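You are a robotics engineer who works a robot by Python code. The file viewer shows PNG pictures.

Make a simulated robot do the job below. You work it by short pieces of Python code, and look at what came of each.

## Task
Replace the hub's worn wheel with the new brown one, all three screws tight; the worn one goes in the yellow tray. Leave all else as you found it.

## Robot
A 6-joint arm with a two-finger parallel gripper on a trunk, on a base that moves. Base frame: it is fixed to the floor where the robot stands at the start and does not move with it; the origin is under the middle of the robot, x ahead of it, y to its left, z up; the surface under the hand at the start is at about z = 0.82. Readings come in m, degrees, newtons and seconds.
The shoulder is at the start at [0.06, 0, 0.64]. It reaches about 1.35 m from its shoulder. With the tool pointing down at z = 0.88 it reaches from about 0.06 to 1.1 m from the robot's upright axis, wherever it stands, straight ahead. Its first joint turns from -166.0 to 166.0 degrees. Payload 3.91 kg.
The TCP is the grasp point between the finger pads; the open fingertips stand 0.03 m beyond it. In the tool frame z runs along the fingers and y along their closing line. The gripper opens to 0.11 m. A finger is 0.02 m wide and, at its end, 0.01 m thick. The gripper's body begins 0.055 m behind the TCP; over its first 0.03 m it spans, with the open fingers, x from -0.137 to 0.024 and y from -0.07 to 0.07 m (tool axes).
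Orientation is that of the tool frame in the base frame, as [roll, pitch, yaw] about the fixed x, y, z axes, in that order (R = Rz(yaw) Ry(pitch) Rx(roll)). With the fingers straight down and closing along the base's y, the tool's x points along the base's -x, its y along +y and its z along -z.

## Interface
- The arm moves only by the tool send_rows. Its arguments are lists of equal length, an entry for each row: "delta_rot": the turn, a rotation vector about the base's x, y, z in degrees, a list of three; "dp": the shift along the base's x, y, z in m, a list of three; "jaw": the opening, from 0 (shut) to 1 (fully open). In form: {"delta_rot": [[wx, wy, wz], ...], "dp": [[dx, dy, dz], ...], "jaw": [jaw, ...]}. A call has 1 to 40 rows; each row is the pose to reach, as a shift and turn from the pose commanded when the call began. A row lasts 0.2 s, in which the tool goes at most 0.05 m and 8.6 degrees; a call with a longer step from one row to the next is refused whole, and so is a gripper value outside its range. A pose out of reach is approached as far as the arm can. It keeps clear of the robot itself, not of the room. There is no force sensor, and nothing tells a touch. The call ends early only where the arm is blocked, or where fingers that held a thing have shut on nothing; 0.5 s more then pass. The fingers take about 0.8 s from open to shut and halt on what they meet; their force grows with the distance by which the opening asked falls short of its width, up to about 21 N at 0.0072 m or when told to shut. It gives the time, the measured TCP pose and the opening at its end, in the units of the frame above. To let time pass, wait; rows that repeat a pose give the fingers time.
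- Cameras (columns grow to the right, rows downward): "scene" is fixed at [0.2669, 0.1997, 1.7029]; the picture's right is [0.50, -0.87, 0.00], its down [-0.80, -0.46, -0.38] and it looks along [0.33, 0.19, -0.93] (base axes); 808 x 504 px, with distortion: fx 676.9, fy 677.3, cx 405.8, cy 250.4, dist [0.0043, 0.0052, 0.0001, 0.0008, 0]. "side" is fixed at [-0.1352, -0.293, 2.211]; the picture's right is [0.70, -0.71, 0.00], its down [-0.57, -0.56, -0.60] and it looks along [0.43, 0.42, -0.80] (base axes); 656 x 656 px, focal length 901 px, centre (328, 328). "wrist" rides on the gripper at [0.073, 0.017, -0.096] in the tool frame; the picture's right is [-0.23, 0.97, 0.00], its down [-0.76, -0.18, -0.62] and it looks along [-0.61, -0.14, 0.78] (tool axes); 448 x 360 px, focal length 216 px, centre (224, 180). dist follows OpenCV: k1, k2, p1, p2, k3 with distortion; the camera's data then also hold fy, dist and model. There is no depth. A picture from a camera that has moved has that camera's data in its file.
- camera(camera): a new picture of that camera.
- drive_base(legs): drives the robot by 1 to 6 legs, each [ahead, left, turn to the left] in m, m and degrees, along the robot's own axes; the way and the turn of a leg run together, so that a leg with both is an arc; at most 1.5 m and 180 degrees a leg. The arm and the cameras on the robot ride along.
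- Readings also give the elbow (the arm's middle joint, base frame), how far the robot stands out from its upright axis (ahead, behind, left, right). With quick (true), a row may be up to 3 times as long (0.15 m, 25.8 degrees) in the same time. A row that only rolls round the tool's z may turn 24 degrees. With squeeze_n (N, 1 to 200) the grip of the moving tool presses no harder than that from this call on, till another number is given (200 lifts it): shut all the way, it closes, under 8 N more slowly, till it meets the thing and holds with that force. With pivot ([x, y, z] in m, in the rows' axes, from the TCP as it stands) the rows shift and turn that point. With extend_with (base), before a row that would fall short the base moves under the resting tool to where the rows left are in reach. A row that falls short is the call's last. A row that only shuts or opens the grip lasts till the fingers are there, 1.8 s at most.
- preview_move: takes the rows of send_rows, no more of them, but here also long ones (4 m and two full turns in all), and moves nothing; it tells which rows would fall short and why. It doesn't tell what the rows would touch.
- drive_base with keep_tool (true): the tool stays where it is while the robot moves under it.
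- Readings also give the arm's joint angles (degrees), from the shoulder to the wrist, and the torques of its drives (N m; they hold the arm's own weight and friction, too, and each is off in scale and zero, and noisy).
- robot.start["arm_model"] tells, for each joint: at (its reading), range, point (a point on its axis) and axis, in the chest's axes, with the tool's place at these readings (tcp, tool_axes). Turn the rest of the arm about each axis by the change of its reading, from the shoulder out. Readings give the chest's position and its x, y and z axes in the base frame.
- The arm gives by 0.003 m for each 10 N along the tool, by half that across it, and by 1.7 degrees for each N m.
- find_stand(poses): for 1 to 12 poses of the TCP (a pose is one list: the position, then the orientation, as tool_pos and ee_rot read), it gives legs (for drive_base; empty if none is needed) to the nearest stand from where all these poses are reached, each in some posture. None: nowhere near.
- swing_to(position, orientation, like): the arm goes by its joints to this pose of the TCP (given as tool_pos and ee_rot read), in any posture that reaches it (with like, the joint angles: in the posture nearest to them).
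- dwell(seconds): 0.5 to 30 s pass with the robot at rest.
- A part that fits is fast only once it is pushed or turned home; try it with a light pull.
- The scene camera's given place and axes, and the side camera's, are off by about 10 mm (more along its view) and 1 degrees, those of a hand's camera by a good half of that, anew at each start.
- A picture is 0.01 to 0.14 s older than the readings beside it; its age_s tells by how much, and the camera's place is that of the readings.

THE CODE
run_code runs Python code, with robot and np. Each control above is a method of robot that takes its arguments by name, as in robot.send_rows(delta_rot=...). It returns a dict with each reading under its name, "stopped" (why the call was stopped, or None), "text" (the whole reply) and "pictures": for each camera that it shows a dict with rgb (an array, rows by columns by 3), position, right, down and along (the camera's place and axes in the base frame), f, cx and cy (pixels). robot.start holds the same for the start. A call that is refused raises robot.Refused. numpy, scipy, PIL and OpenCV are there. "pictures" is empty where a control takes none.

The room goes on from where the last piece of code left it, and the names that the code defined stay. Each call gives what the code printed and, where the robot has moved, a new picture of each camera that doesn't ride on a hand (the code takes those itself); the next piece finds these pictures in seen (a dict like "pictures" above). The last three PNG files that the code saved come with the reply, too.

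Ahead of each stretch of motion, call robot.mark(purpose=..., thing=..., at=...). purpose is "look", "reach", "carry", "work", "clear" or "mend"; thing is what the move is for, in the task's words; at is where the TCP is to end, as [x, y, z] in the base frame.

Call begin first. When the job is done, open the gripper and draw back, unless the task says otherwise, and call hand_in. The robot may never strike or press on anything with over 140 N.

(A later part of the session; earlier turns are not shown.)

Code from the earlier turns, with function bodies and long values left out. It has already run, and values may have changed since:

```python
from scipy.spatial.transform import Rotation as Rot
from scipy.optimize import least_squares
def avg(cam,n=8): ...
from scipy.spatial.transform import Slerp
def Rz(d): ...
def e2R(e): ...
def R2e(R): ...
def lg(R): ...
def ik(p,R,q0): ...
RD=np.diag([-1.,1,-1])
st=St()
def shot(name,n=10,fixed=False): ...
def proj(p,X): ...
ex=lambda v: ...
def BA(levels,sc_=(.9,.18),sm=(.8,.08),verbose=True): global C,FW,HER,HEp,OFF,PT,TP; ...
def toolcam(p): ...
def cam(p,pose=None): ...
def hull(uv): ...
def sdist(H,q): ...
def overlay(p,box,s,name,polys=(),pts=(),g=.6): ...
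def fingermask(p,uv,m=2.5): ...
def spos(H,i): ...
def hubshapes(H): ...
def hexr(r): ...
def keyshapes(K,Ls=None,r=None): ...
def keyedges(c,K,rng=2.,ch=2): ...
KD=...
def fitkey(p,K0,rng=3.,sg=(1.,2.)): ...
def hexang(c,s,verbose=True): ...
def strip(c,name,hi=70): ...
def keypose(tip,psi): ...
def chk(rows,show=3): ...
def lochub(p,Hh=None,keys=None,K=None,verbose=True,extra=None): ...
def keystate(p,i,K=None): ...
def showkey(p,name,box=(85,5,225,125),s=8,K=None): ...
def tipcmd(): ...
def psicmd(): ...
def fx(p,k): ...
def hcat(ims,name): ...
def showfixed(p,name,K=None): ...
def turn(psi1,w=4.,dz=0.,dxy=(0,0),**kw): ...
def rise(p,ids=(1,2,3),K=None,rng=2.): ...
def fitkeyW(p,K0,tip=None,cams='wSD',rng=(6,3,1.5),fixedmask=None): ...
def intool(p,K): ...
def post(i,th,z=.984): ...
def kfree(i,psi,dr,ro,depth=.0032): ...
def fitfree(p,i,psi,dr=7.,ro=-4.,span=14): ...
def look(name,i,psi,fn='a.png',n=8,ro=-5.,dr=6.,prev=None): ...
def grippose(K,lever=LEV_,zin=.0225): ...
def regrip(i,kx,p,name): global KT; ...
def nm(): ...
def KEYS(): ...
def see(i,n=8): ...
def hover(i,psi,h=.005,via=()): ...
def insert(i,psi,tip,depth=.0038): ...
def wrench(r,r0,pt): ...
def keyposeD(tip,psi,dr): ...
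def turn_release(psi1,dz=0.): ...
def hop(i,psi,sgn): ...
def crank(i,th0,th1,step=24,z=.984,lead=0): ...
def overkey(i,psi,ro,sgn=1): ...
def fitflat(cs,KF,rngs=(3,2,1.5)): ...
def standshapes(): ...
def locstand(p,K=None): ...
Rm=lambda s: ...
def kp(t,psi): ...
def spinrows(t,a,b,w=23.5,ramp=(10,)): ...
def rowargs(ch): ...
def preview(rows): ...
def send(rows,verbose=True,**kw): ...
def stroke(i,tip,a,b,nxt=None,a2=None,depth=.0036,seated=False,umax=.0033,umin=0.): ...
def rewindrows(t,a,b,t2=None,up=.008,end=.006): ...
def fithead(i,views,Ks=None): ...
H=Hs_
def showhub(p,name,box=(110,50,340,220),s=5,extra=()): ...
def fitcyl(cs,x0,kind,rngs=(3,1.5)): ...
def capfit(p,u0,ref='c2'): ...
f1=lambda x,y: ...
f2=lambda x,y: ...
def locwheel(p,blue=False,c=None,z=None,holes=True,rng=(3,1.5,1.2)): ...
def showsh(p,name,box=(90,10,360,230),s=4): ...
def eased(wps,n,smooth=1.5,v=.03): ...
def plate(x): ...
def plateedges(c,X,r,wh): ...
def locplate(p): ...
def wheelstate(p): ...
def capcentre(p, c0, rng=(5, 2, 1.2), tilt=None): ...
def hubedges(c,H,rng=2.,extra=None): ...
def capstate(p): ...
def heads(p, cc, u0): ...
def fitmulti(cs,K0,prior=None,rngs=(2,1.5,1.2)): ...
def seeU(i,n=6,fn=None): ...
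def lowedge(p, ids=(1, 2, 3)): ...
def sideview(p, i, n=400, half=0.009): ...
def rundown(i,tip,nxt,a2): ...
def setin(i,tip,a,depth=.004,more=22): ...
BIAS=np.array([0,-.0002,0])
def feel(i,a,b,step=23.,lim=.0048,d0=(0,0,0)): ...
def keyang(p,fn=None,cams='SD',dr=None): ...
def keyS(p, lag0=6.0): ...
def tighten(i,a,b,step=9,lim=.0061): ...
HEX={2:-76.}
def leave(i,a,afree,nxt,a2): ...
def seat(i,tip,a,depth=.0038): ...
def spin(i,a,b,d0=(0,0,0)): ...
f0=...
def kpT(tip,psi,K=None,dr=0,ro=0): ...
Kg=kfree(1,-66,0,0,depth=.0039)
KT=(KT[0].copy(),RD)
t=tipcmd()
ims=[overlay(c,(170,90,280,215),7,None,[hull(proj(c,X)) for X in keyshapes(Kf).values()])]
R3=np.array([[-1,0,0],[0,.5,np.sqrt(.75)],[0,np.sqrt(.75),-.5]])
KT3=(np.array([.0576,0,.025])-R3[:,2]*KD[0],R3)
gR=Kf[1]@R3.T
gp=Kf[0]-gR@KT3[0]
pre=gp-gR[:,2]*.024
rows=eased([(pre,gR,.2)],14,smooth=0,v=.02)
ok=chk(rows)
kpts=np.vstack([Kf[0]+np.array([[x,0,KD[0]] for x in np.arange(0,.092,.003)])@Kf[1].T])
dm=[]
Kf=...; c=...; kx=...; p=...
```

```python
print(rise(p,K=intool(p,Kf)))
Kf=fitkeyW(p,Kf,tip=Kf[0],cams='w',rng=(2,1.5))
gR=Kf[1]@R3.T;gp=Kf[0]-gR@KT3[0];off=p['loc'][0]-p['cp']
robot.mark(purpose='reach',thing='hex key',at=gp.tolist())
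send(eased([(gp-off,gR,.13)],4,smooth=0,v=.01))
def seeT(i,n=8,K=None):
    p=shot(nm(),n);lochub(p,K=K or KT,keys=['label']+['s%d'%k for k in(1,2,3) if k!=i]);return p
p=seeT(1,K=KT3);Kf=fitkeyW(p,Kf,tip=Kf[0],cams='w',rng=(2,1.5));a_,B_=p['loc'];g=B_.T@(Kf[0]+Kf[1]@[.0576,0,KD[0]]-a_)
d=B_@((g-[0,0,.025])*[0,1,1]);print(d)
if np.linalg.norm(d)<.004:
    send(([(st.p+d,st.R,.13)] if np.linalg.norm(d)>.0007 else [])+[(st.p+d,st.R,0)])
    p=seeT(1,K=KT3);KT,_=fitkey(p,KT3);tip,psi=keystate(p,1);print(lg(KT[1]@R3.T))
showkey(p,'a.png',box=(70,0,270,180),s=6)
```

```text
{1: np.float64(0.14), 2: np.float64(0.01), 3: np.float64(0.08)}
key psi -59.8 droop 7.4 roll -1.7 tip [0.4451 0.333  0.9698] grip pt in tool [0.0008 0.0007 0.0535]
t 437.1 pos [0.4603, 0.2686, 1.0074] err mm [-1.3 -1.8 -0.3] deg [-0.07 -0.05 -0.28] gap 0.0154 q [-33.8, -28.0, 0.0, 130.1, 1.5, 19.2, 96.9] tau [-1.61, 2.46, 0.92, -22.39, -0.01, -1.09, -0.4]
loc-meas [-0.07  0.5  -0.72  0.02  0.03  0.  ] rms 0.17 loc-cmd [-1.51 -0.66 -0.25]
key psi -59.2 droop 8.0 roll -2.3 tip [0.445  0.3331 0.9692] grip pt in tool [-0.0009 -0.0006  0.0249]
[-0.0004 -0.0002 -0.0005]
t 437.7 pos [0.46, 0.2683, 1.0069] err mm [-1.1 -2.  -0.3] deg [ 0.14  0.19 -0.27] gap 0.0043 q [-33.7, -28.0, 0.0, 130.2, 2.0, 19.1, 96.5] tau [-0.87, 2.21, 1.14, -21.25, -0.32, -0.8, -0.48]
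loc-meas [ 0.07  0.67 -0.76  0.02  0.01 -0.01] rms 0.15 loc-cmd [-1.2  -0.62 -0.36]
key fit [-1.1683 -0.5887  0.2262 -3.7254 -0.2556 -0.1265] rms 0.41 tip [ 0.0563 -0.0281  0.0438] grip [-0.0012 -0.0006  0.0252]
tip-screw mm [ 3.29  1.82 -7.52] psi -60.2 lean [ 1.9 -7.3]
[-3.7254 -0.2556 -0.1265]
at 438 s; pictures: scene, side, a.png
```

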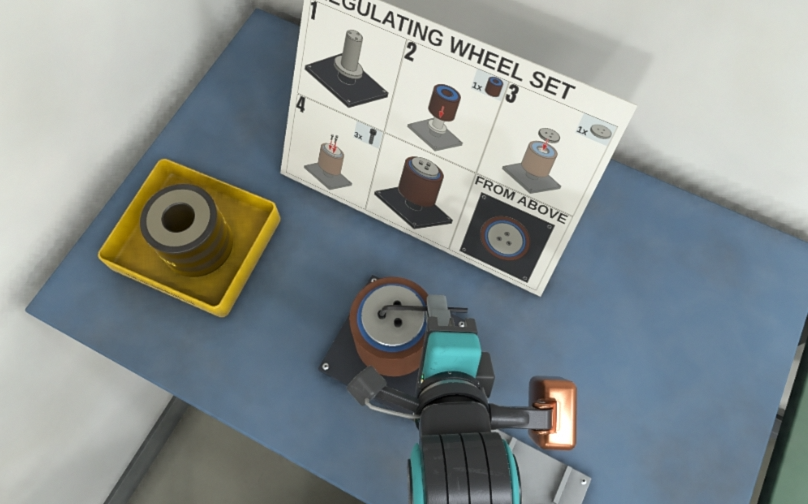

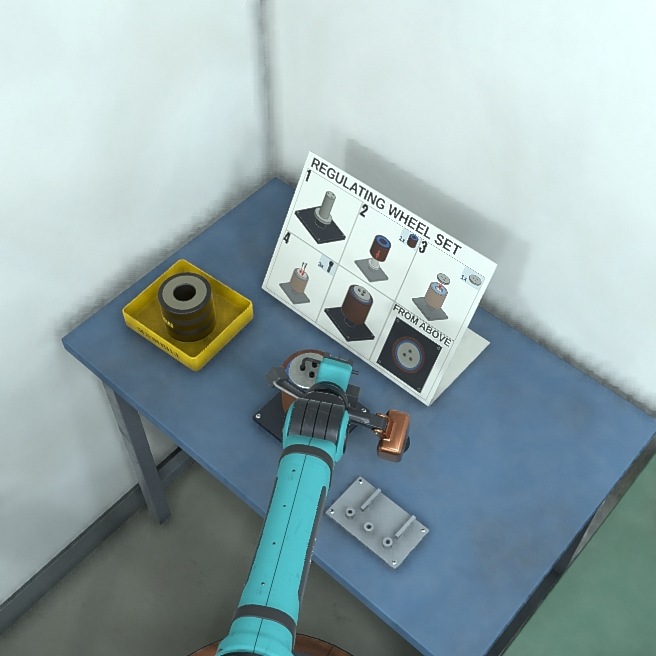

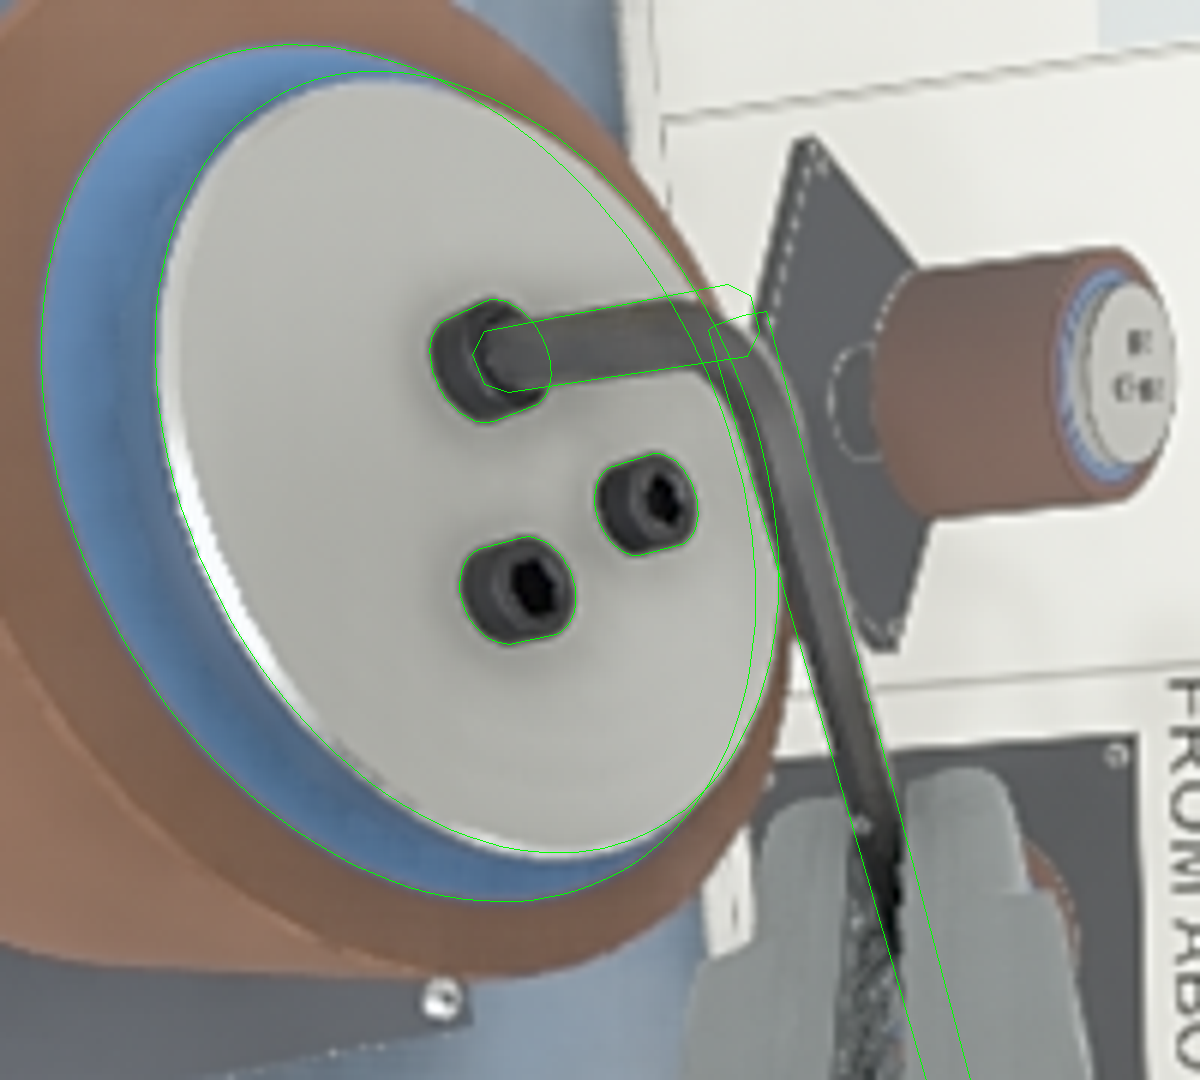

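```python
def fitseated(p,i,K0,fixed=True,verbose=True,sroll=2.):
    a,B=p['loc'];tc=toolcam(p);G=K0[0]+K0[1]@[.0576,0,KD[0]];g0=np.array([.0576,0,KD[0]]);s0=spos(H,i)
    def un(x): R=ex(x[3:])@K0[1];return (G+x[:3]*1e-3-R@g0,R)
    W=lambda K:(a+B@K[0],B@K[1]);x=np.zeros(6)
    if fixed and 'scene' not in p: p['scene']=avg('scene',3);p['side']=avg('side',3)
    for r in(3,1.5,1.5):
        E=keyedges(tc,un(x),r,1);hd=hull(proj(cam(p),hubshapes(H)['s%d'%i]));E['short']=E['short'][sdist(hd,E['short'])>2]
        def f(x):
            K=un(x);sh=keyshapes(K);Kw=W(K)
            return np.concatenate([sdist(hull(proj(tc,sh[k])),q)/2. for k,q in E.items()]+[((Kw[0]+Kw[1][:,2]*.0019)-s0)[:2]/.00015,[(Kw[0][2]-s0[2]+.0038)/.001,(K[0]+K[1]@g0)[1]/.0004,K[1][1,0]/.01,lg(K[1]@R3.T)[0]/sroll],x/10])
        x=least_squares(f,x).x
    K=un(x);Kw=W(K);R=Kw[1]
    p['kpsi']=np.degrees(np.arctan2(R[1,0],R[0,0]));p['K']=K
    if verbose: print('key psi',p['kpsi'].round(1),'droop',-np.degrees(np.arcsin(R[2,0])).round(1),'roll',np.degrees(np.arcsin(R[2,1])).round(1),'tip',((Kw[0]-s0)*1e3).round(1),'grip',((K[0]+K[1]@g0)*1e3).round(1),'rot',lg(K[1]@R3.T).round(1))
    return K
def showSD(p,K,fn):
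    a_,B_=p['loc'];Kw=(a_+B_@K[0],B_@K[1]);ims=[]
    for k in 'SD':
        c=fx(p,k);uv=proj(c,keyshapes(Kw)['long']).mean(0).astype(int);w=55 if k=='S' else 37;ims.append(overlay(c,(uv[0]-w,uv[1]-w*2//3,uv[0]+w,uv[1]+w*2//3),8 if k=='S' else 12,None,[hull(proj(c,X)) for X in list(keyshapes(Kw).values())+[hubshapes(H)['s%d'%j] for j in(1,2,3)]]))
    hcat(ims,fn)
KT=fitseated(p,1,KT3);showkey(p,'a.png',box=(70,0,270,180),s=6);showSD(p,KT,'b.png');pg=p
```

```text
key psi -59.6 droop 7.8 roll 0.1 tip [-0.1  0.2 -5.2] grip [-0.8 -0.2 22.5] rot [-1.8  0.5  0. ]
at 438 s; pictures: a.png, b.png
```

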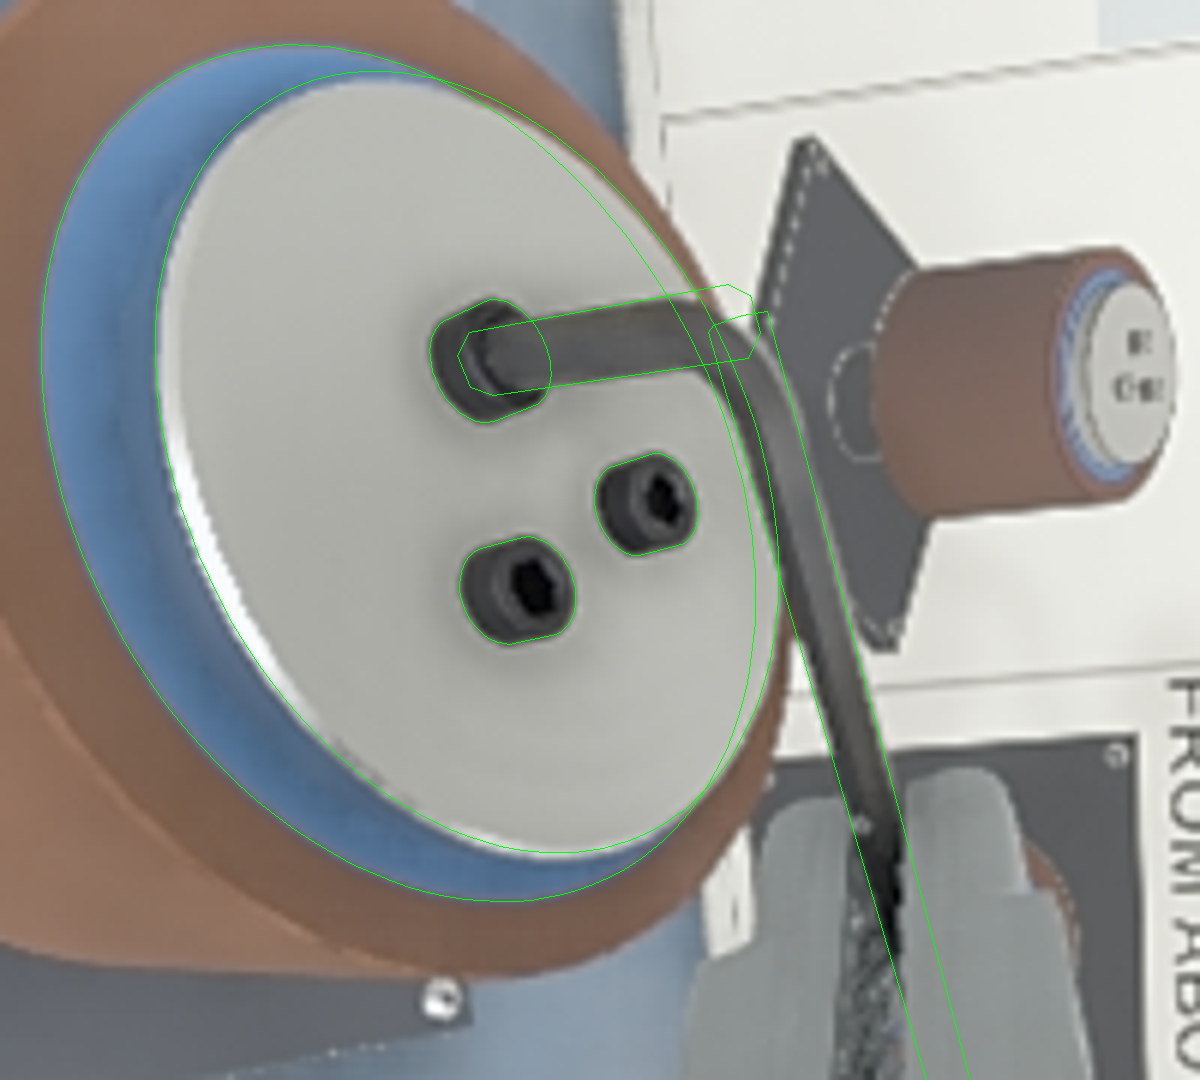

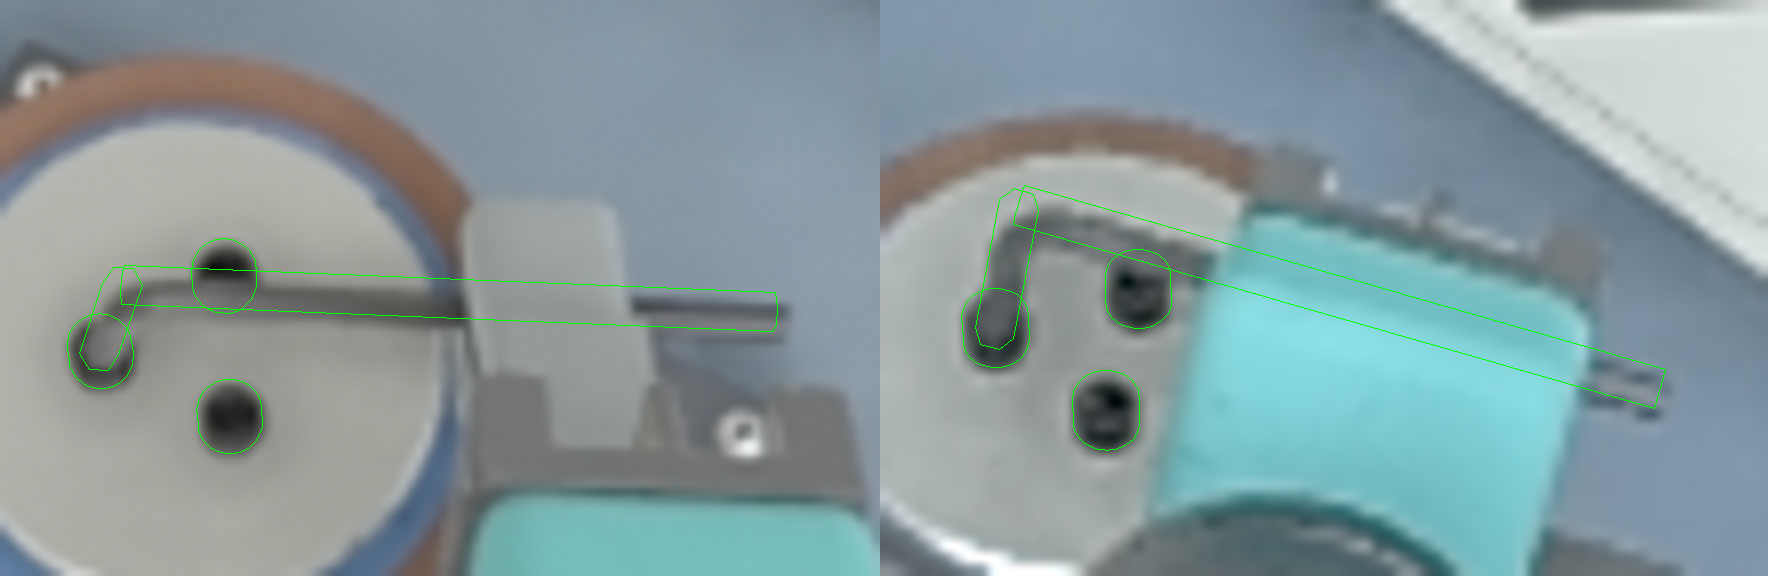

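```python
def fitseated(p,i,K0,verbose=True,sroll=4.,free=1.):
    a,B=p['loc'];tc=toolcam(p);g0=np.array([.0576,0,KD[0]]);G=K0[0]+K0[1]@g0;s0=spos(H,i)
    def un(x): R=ex(x[3:])@K0[1];return (G+x[:3]*1e-3-R@g0,R)
    W=lambda K:(a+B@K[0],B@K[1]);x=np.zeros(6)
    if 'scene' not in p: p['scene']=avg('scene',4);p['side']=avg('side',2)
    cS=fx(p,'S');fing=hull(proj(cS,a+np.array([[x_,y,z] for x_ in(-.013,.013) for y in(-.016,.016) for z in(-.05,.033)])@B.T));hs=[hull(proj(cS,hubshapes(H)['s%d'%j])) for j in(1,2,3)]
    for r in(4,2.5,1.5):
        E=keyedges(tc,un(x),r,1);hd=hull(proj(cam(p),hubshapes(H)['s%d'%i]));E['short']=E['short'][sdist(hd,E['short'])>2]
        qS=keyedges(cS,W(un(x)),min(r,2.5),2)['long']
        for h in hs+[fing]:
            if len(qS): qS=qS[sdist(h,qS)>1.5]
        def f(x):
            K=un(x);sh=keyshapes(K);Kw=W(K)
            return np.concatenate([sdist(hull(proj(tc,sh[k])),q)/2. for k,q in E.items()]+([sdist(hull(proj(cS,keyshapes(Kw)['long'])),qS)/1.] if len(qS) else [])+[((Kw[0]+Kw[1][:,2]*.003)-s0)[:2]/.00015,[(Kw[0][2]-s0[2]+.005)/.002,(K[0]+K[1]@g0)[1]/.0005,K[1][1,0]/.015/free,lg(K[1]@R3.T)[0]/sroll/free],x/10])
        x=least_squares(f,x,loss='soft_l1').x
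    K=un(x);Kw=W(K);R=Kw[1]
    p['kpsi']=np.degrees(np.arctan2(R[1,0],R[0,0]));p['K']=K;p['ktip']=Kw[0]-s0
    if verbose: print('key psi',p['kpsi'].round(1),'droop',-np.degrees(np.arcsin(R[2,0])).round(1),'roll',np.degrees(np.arcsin(R[2,1])).round(1),'tip',((Kw[0]-s0)*1e3).round(1),'grip',((K[0]+K[1]@g0)*1e3).round(1),'rot',lg(K[1]@R3.T).round(1),'nS',len(qS))
    return K
KT=fitseated(pg,1,KT);KT4=KT;rT0=st.r
t=tipcmd();R0=st.R@KT[1];sl=Slerp([0,1],Rot.from_matrix([R0,Rz(-66)]));piv=np.array([0,0,.003]);c0=t+R0@piv
rows=[]
for s in(.15,.45,.8,1):
    Rk=sl(s).as_matrix();R_=Rk@KT[1].T;rows.append((c0-Rk@piv-R_@KT[0]-[0,0,.0005*s],R_,0))
assert chk(rows)
robot.mark(purpose='work',thing='screw',at=rows[-1][0].tolist());send(rows)
p=seeT(1);K=fitseated(p,1,KT);showkey(p,'a.png',box=(70,0,270,180),s=6,K=K);showSD(p,K,'b.png');print(wrench(st.r,rT0,spos(H,1)))
```

```text
key psi -59.3 droop 8.4 roll 4.4 tip [ 0.   0.4 -3.1] grip [-0.8 -0.  20.2] rot [-6.1  1.1  0.4] nS 58
rows 4 min [-41. -28.   0. 127. -30.  20. 102.] max [-35. -27.   0. 130.  -4.  31. 127.] ok True
t 439.1 pos [0.4519, 0.2749, 1.0168] err mm [-2.4 -0.1  0.2] deg [ 0.06  0.06 -0.21] gap 0.0043 q [-41.3, -27.1, 0.0, 127.2, -30.4, 31.0, 127.1] tau [-1.72, 0.73, 1.59, -21.91, -0.5, -0.05, -0.47]
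loc-meas [ 0.4  -0.5  -0.64  0.    0.01 -0.  ] rms 0.15 loc-cmd [-1.49 -0.74 -0.32]
key psi -66.0 droop 1.0 roll 1.2 tip [ 0.   0.1 -3. ] grip [-1.1 -0.1 20.2] rot [-7.3  1.7  0.9] nS 58
[ 2.9579  4.2633 -1.6916]
at 439 s; pictures: scene, side, a.png, b.png
```

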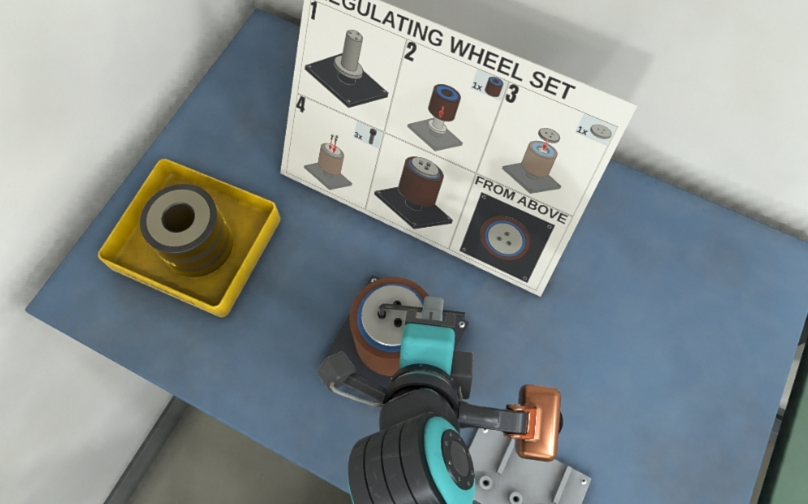

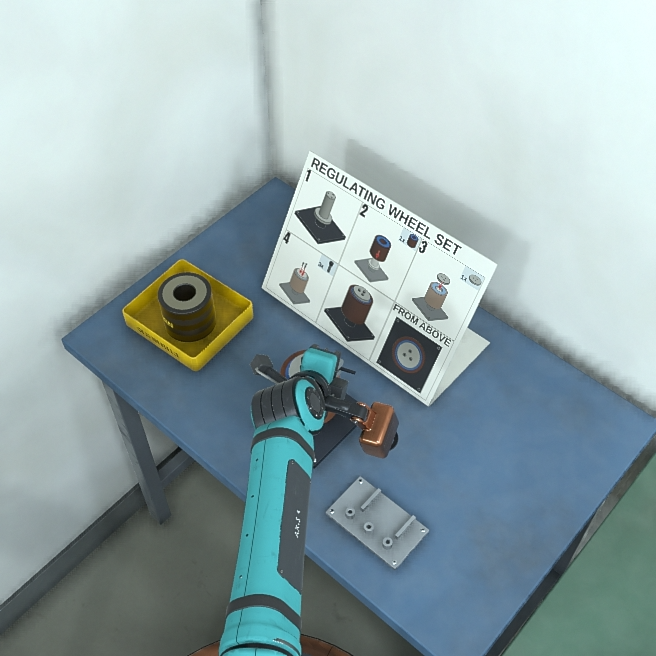

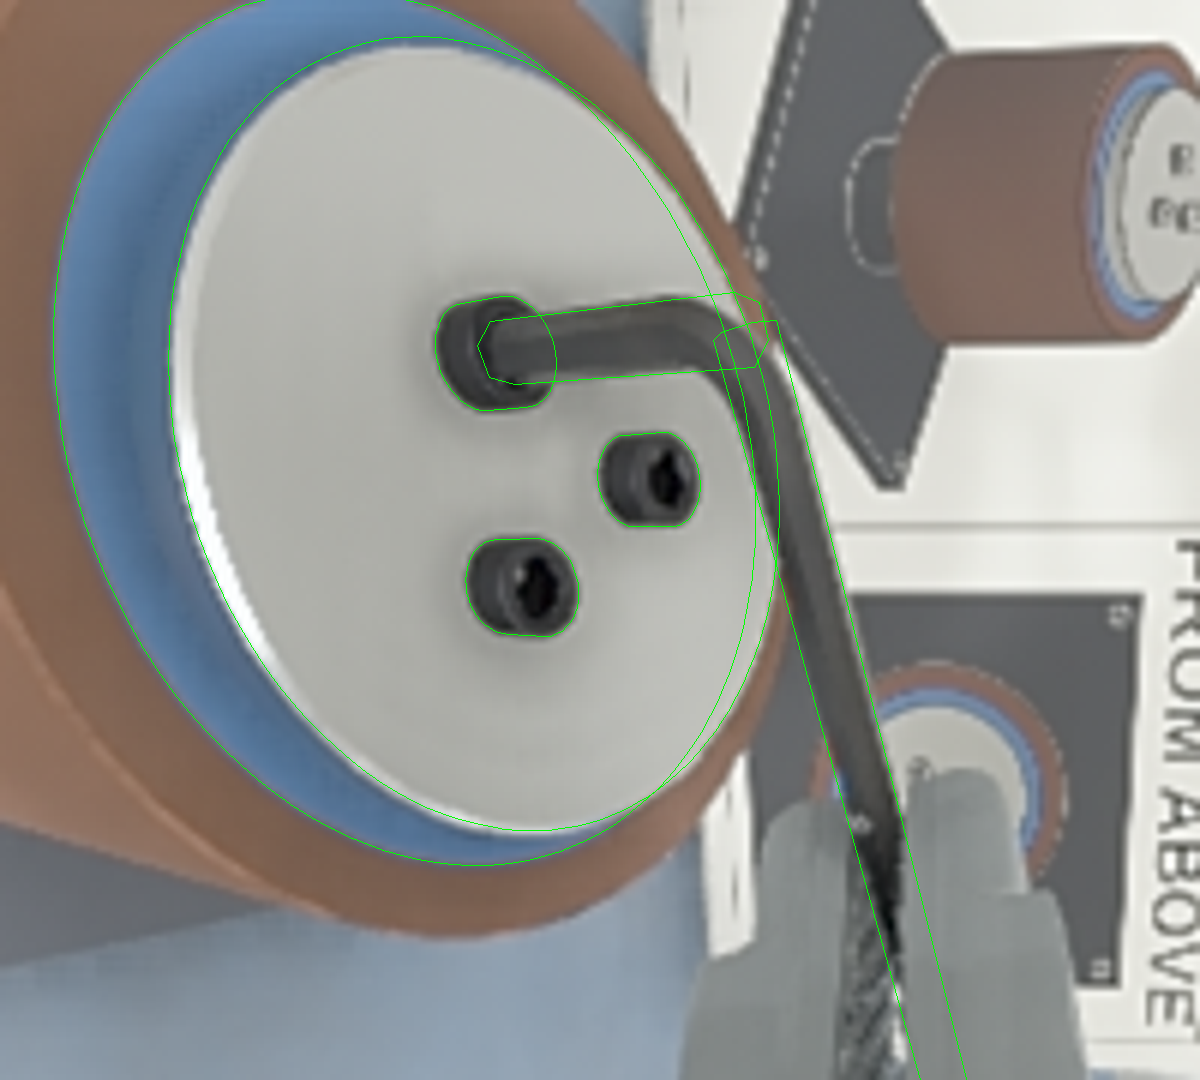

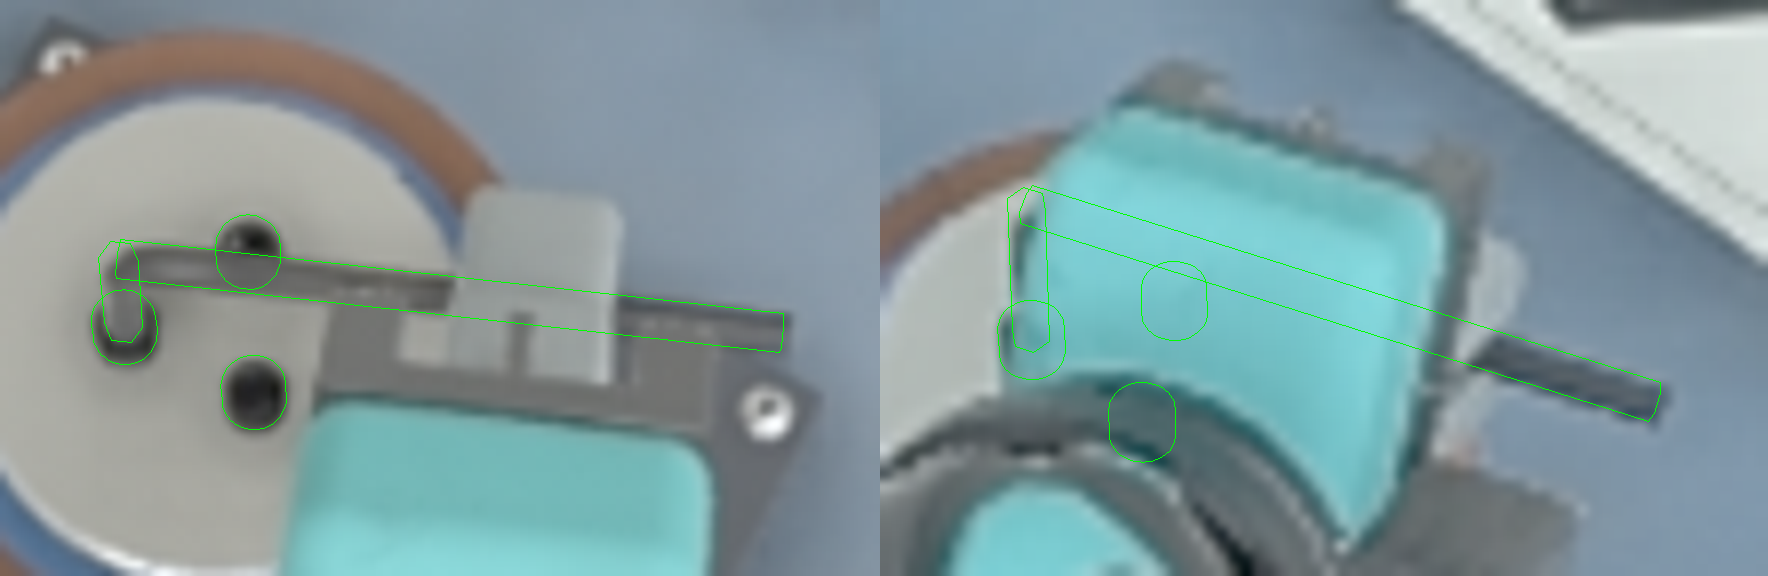

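```python
def pull(i,steps,r0,maxlag=2.5):
    for ps in steps:
        turn(ps,w=2.,verbose=False);p=seeT(i,6);K=fitseated(p,i,KT);r=st.r
        F=wrench(r,r0,spos(H,i));print('  cmd',ps,'lag',round(p['kpsi']-ps,1),'gap',r['finger_gap'],'F key axes',(Rz(ps).T@F).round(1),'tau',r['joint torques'],'yaw err',lg(e2R(r['ee_rot'])@st.R.T).round(2))
        if p['kpsi']-ps>maxlag or r['finger_gap']>.0048: break
    showkey(p,'a.png',box=(70,0,270,180),s=6,K=K);showSD(p,K,'b.png');return p
rT1=st.r
p=pull(1,[-69,-72,-75,-78],rT1)
```

```text
loc-meas [-0.93  0.27 -1.04  0.    0.01  0.02] rms 0.16 loc-cmd [-0.58 -0.34 -0.01]
key psi -67.7 droop 0.8 roll 1.3 tip [ 0.   0.1 -3. ] grip [-1.2 -0.1 20.5] rot [-7.2  2.2  0.3] nS 59
  cmd -69 lag 1.3 gap 0.0043 F key axes [-1.   1.   0.1] tau [-1.04, 0.42, 0.94, -21.6, -0.37, 0.44, -0.19] yaw err [ 0.23 -0.1   0.29]
loc-meas [-0.74  0.55 -1.05  0.    0.01  0.02] rms 0.16 loc-cmd [-0.42 -0.07  0.1 ]
key psi -70.4 droop 0.3 roll 1.3 tip [ 0.   0.1 -3.1] grip [-1.1 -0.1 20.4] rot [-6.9  2.5  0. ] nS 74
  cmd -72 lag 1.6 gap 0.0043 F key axes [ 0.9  0.9 -0.4] tau [-2.32, 0.14, 1.75, -21.96, -0.3, -0.16, -0.34] yaw err [ 0.03 -0.49  0.1 ]
loc-meas [-1.23  0.21 -0.89 -0.01  0.01  0.01] rms 0.16 loc-cmd [-0.35 -0.37 -0.31]
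key psi -73.9 droop 0.4 roll 0.7 tip [ 0.   0.  -3.4] grip [-0.9 -0.1 20.3] rot [-6.4  2.1  0.1] nS 78
  cmd -75 lag 1.1 gap 0.0043 F key axes [-1.3  3.8  0.2] tau [-2.76, -1.48, 0.92, -20.42, -0.16, 0.67, -0.13] yaw err [ 0.17 -0.34  0.1 ]
loc-meas [-0.52  0.87 -0.94 -0.    0.01  0.03] rms 0.18 loc-cmd [-0.22 -0.15  0.07]
key psi -76.9 droop -0.7 roll 0.1 tip [-0.  0. -4.] grip [-0.5  0.1 20.2] rot [-6.   1.5 -0.4] nS 72
  cmd -78 lag 1.1 gap 0.0043 F key axes [-2.8  2.8 -0.9] tau [-1.78, -1.44, 1.36, -21.43, -0.46, 0.71, -0.29] yaw err [-0.18 -0.21  0.19]
at 442 s; pictures: scene, side, a.png, b.png
```

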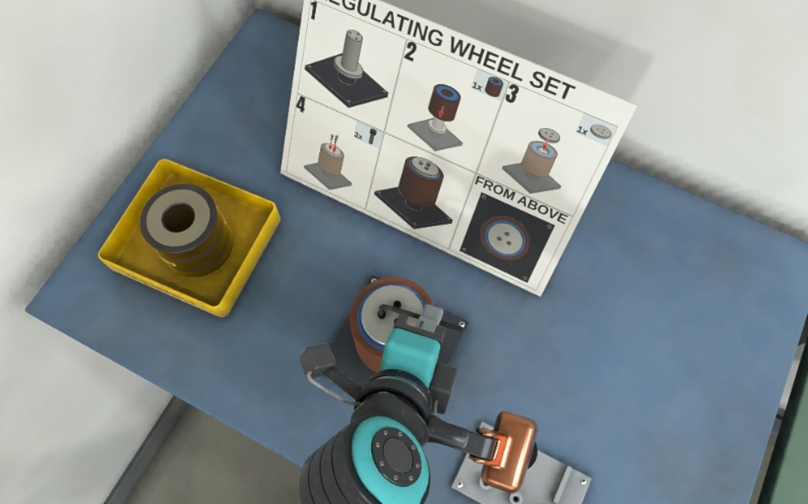

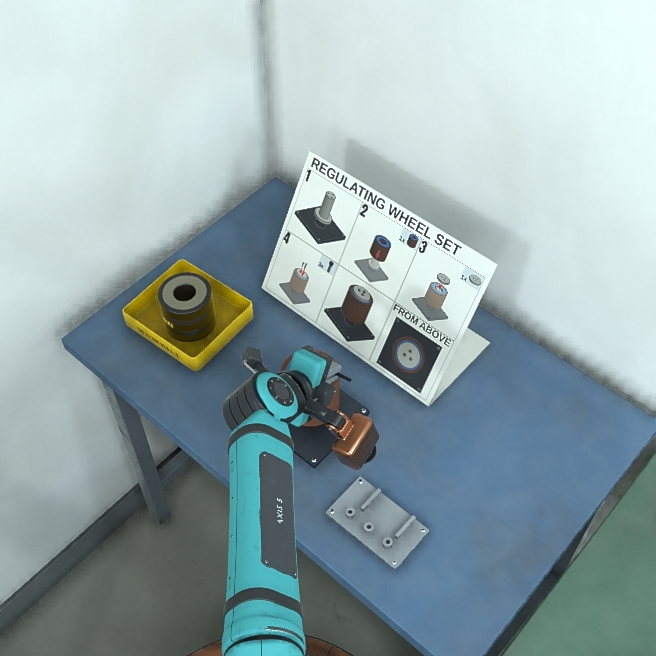

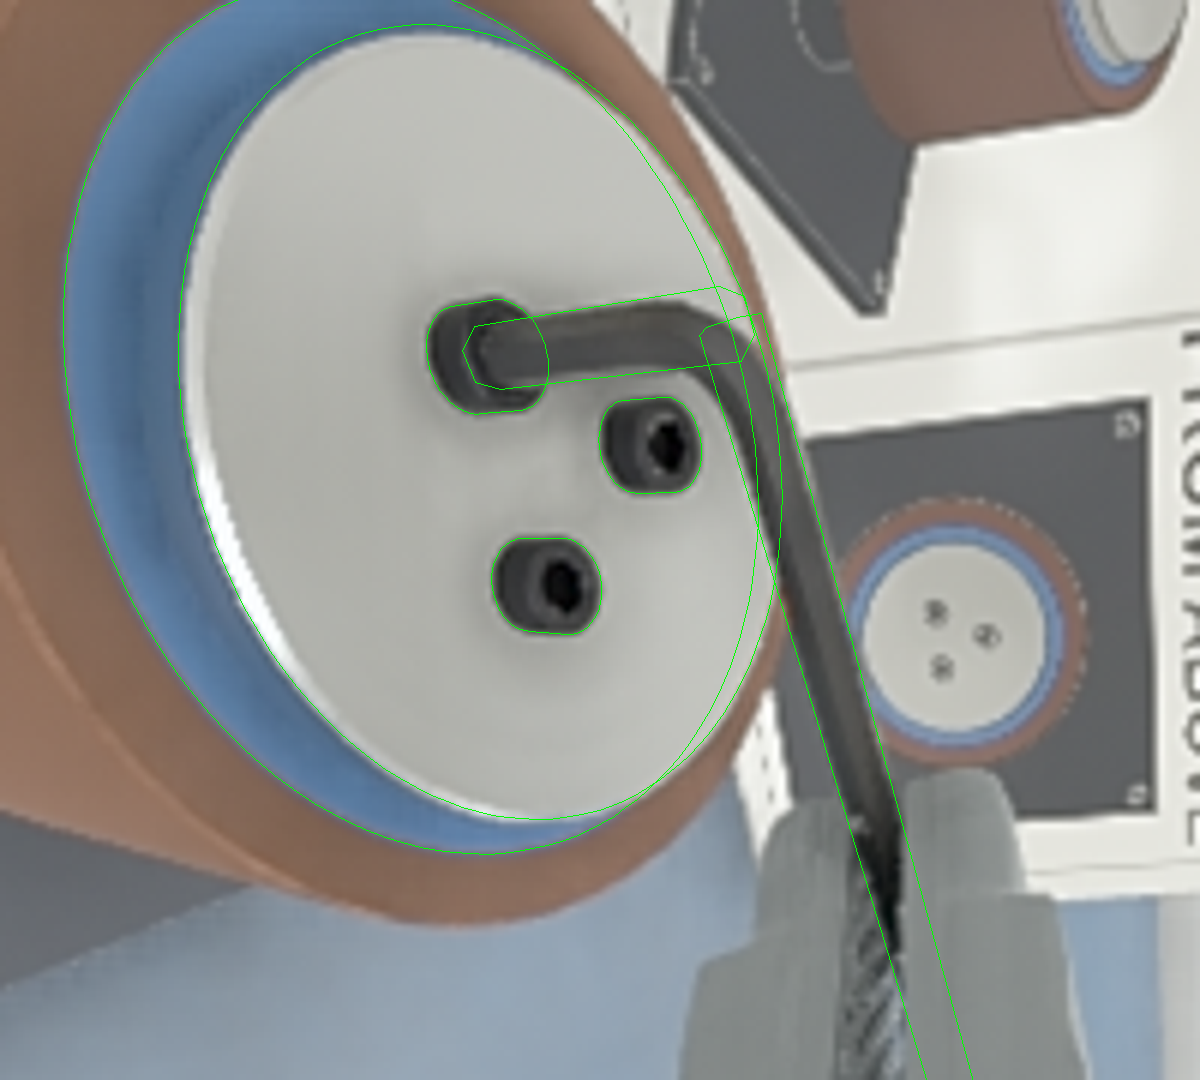

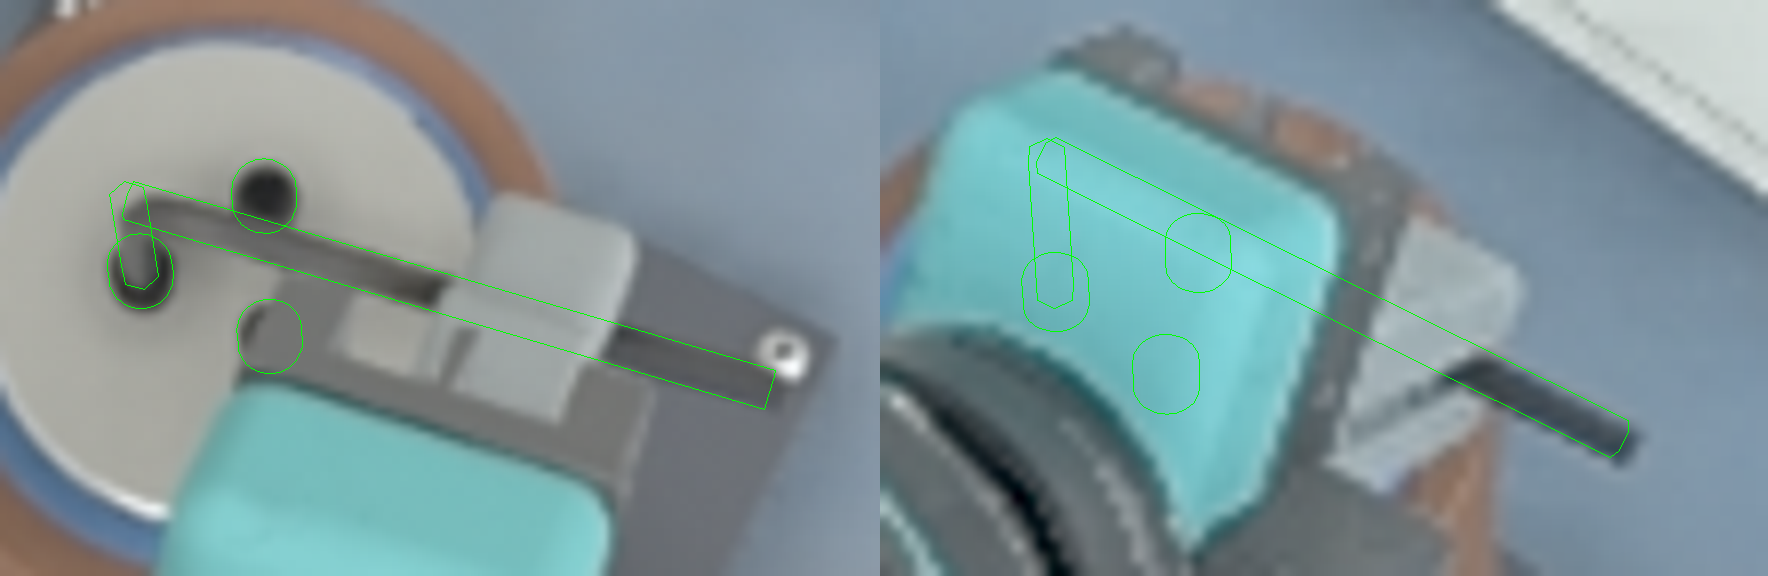

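```python
print(st.r['joint angles'])
q=np.array(st.r['joint angles'])
lim=-78
for ps in range(-79,-100,-1):
    q=ik(*keypose(tipcmd(),ps),q)
    if q[6]<169: lim=ps
print(lim)
p=pull(1,list(np.linspace(-78,lim,int(np.ceil((-78-lim)/4))+1)[1:]),rT1)
```

```text
[-48.2, -26.3, 0.0, 126.8, -47.3, 42.3, 151.4]
-91
loc-meas [-0.89  1.05 -0.88 -0.02  0.02  0.05] rms 0.2 loc-cmd [-0.26 -0.29 -0.01]
key psi -79.9 droop -0.1 roll 0.2 tip [-0.   0.  -3.8] grip [-0.8 -0.1 20.6] rot [-5.9  1.9 -0.2] nS 78
  cmd -81.25 lag 1.3 gap 0.0043 F key axes [-1.6  3.6 -1.7] tau [-3.41, -2.6, 0.55, -21.6, -0.39, 0.35, -0.2] yaw err [-0.05 -0.48  0.15]
loc-meas [ 0.56  1.36 -0.7  -0.01  0.    0.02] rms 0.19 loc-cmd [-0.35 -0.41 -0.12]
key psi -83.3 droop 0.4 roll 0.2 tip [-0.   0.1 -3.9] grip [-0.9 -0.4 20.9] rot [-6.1  2.2  0.2] nS 81
  cmd -84.5 lag 1.2 gap 0.0043 F key axes [-5.6  6.1  0.4] tau [-2.46, -2.63, 1.68, -19.26, 0.0, 1.58, -0.26] yaw err [-0.1  -0.28  0.1 ]
loc-meas [-1.45  1.1   0.22 -0.    0.02  0.03] rms 0.19 loc-cmd [-0.08 -0.34 -0.04]
key psi -86.5 droop -0.7 roll -0.2 tip [-0.  -0.  -4.3] grip [-0.4  0.1 20.5] rot [-5.7  1.6 -0.5] nS 74
  cmd -87.75 lag 1.3 gap 0.0043 F key axes [-2.2  3.5 -0.7] tau [-2.5, -2.36, 1.48, -20.83, -0.24, 0.47, -0.31] yaw err [-0.21 -0.28  0.25]
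loc-meas [-0.53  0.61 -0.23 -0.    0.01  0.02] rms 0.16 loc-cmd [ 0.12 -0.39  0.02]
key psi -89.5 droop -0.5 roll 0.4 tip [ 0.   0.  -3.6] grip [-0.5  0.3 20.1] rot [-6.2  2.  -0.4] nS 71
  cmd -91.0 lag 1.5 gap 0.0043 F key axes [-2.6  4.8 -0.3] tau [-3.48, -2.8, 1.9, -20.05, 0.02, 0.58, -0.28] yaw err [-0.33 -0.26  0.3 ]
at 446 s; pictures: scene, side, a.png, b.png
```

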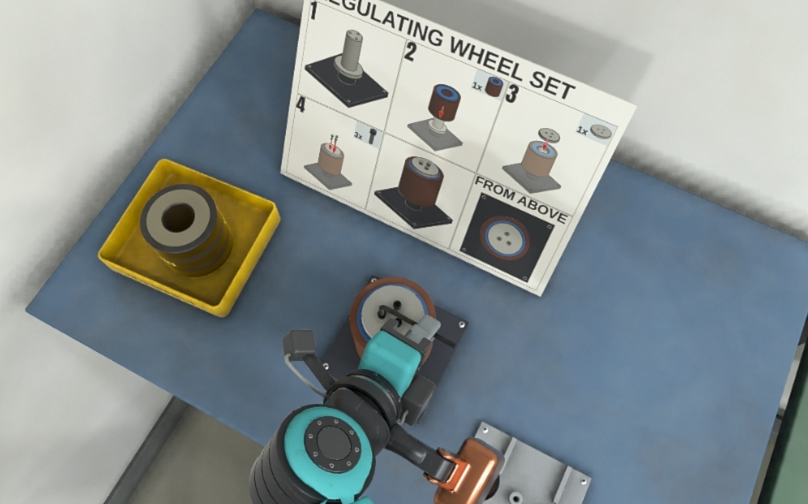

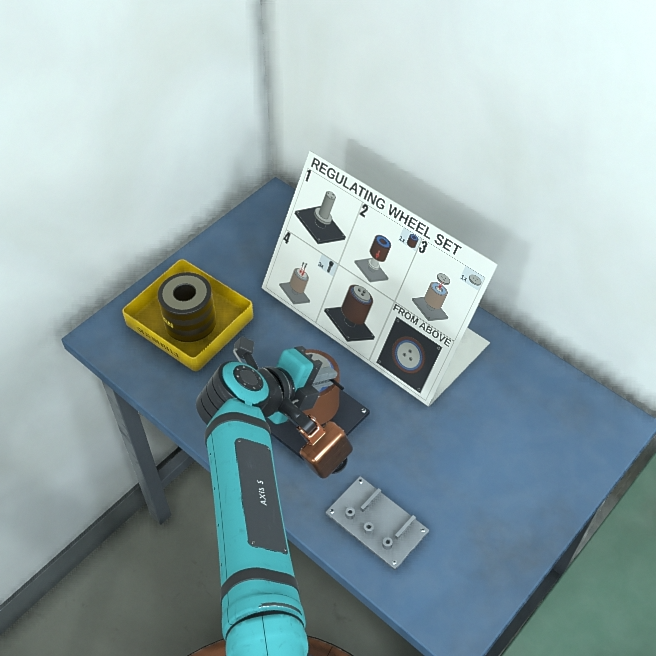

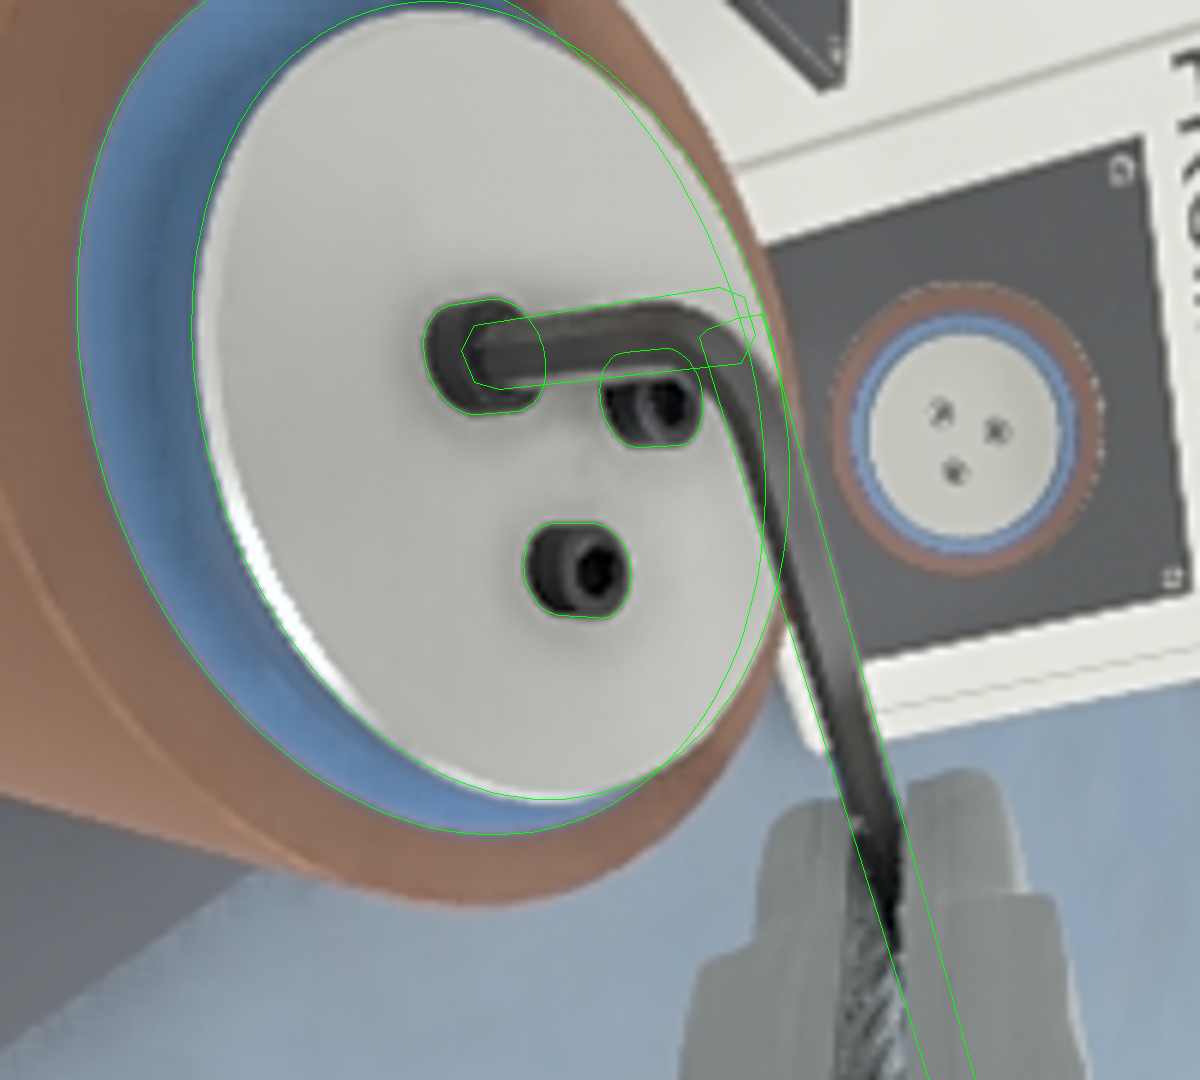

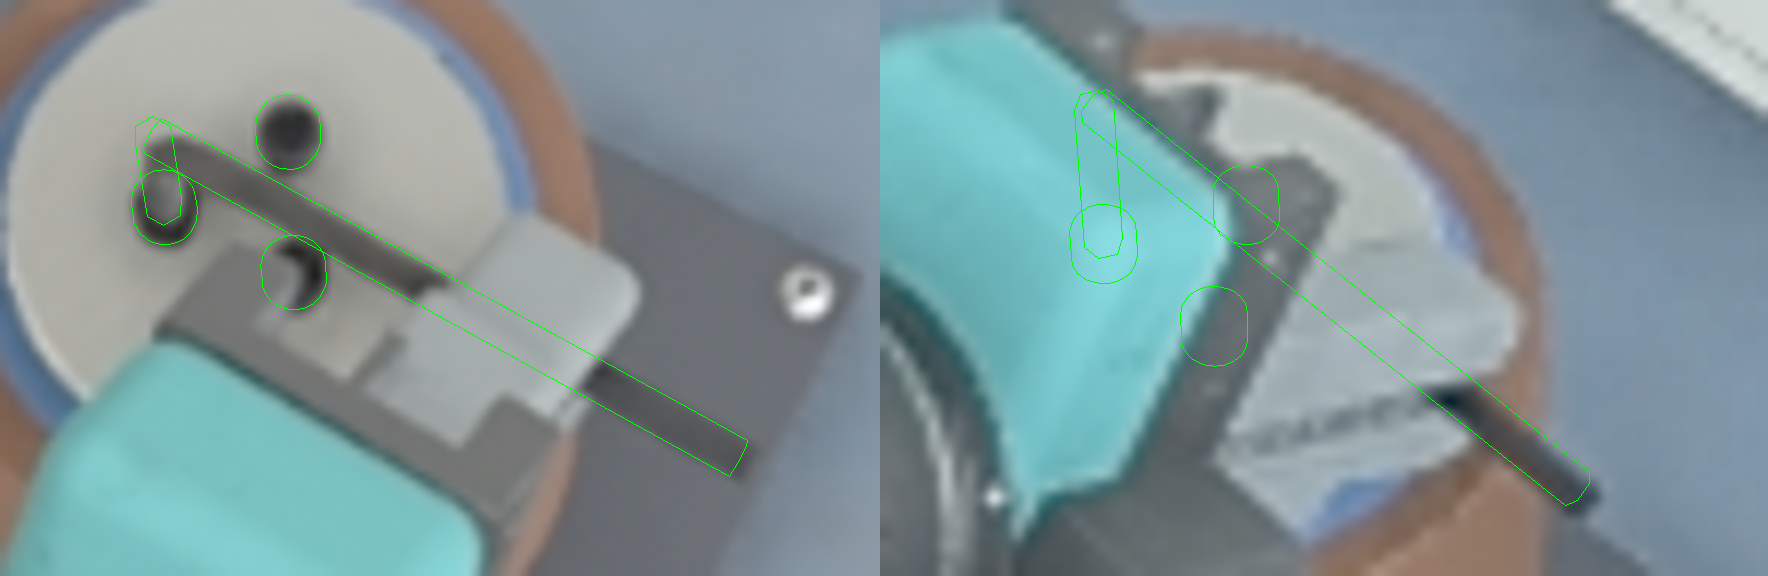

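```python
HEX[1]=-91.   # commanded angle under load; the free middle is about 5.5 degrees back
def rebite(a,nxt,a2,afree=None,h=.004):
    t=tipcmd();af=a+5 if afree is None else afree
    rows=[(*keypose(t,(a+af)/2),0),(*keypose(t,af),0),(*keypose(t+[0,0,.004],af),0),(*keypose(t+[0,0,.010],af),0)]
    t1=t+[0,0,.013];t2=spos(H,nxt)+BIAS-OFF+[0,0,h];n=max(4,int(np.ceil(abs(a2-af)/5.6)))
    for s in np.linspace(0,1,n+1)[1:]:
        s=s-np.sin(2*np.pi*s)/(2*np.pi)*.5;rows.append((*keypose(t1+(t2+[0,0,.004]-t1)*s,af+(a2-af)*s),0))
    rows.append((*keypose(t2,a2),0));assert chk(rows) and preview(rows)
    robot.mark(purpose='carry',thing='hex key',at=rows[-1][0].tolist());send(rows)
BIAS=np.zeros(3);OFF=np.array([-.001,-.001,.0005])
rebite(-91,1,34.5)
p=seeT(0);tip,psi=keystate(p,1);K,_=fitkey(p,KT,sg=(.5,1.));keystate(p,1,K);rT1=st.r
hcat([showkey(p,None,box=(120,30,210,110),s=10),showkey(p,None,box=(120,30,210,110),s=10,K=K)],'a.png')
```

```text
rows 27 min [-53. -27.   0. 105. -53.  27. -19.] max [-19.  -1.   0. 126.  56.  91. 165.] ok True
every row is in reach
t 452.3 pos [0.5006, 0.3526, 1.0236] err mm [-1.3  0.3  0. ] deg [ 0.38  0.11 -0.3 ] gap 0.0041 q [-21.9, -1.9, 0.0, 106.0, 52.9, 90.3, -19.2] tau [-1.19, -26.73, 1.5, -20.93, 1.03, 0.61, -0.26]
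loc-meas [-0.28  0.14 -1.26 -0.02  0.08  0.01] rms 0.23 loc-cmd [-1.08  0.79 -0.85]
tip-screw mm [-0.27  2.23  2.71] psi 34.3 lean [ 0.2 -0.3]
key fit [ 0.0495 -0.3095  3.0999  1.4658 -0.169  -0.6773] rms 0.45 tip [ 0.0569 -0.0278  0.0411] grip [ 0.     -0.0003  0.0233]
tip-screw mm [-0.66  3.47  0.04] psi 34.6 lean [-1.2  0.5]
at 452 s; pictures: scene, side, a.png
```

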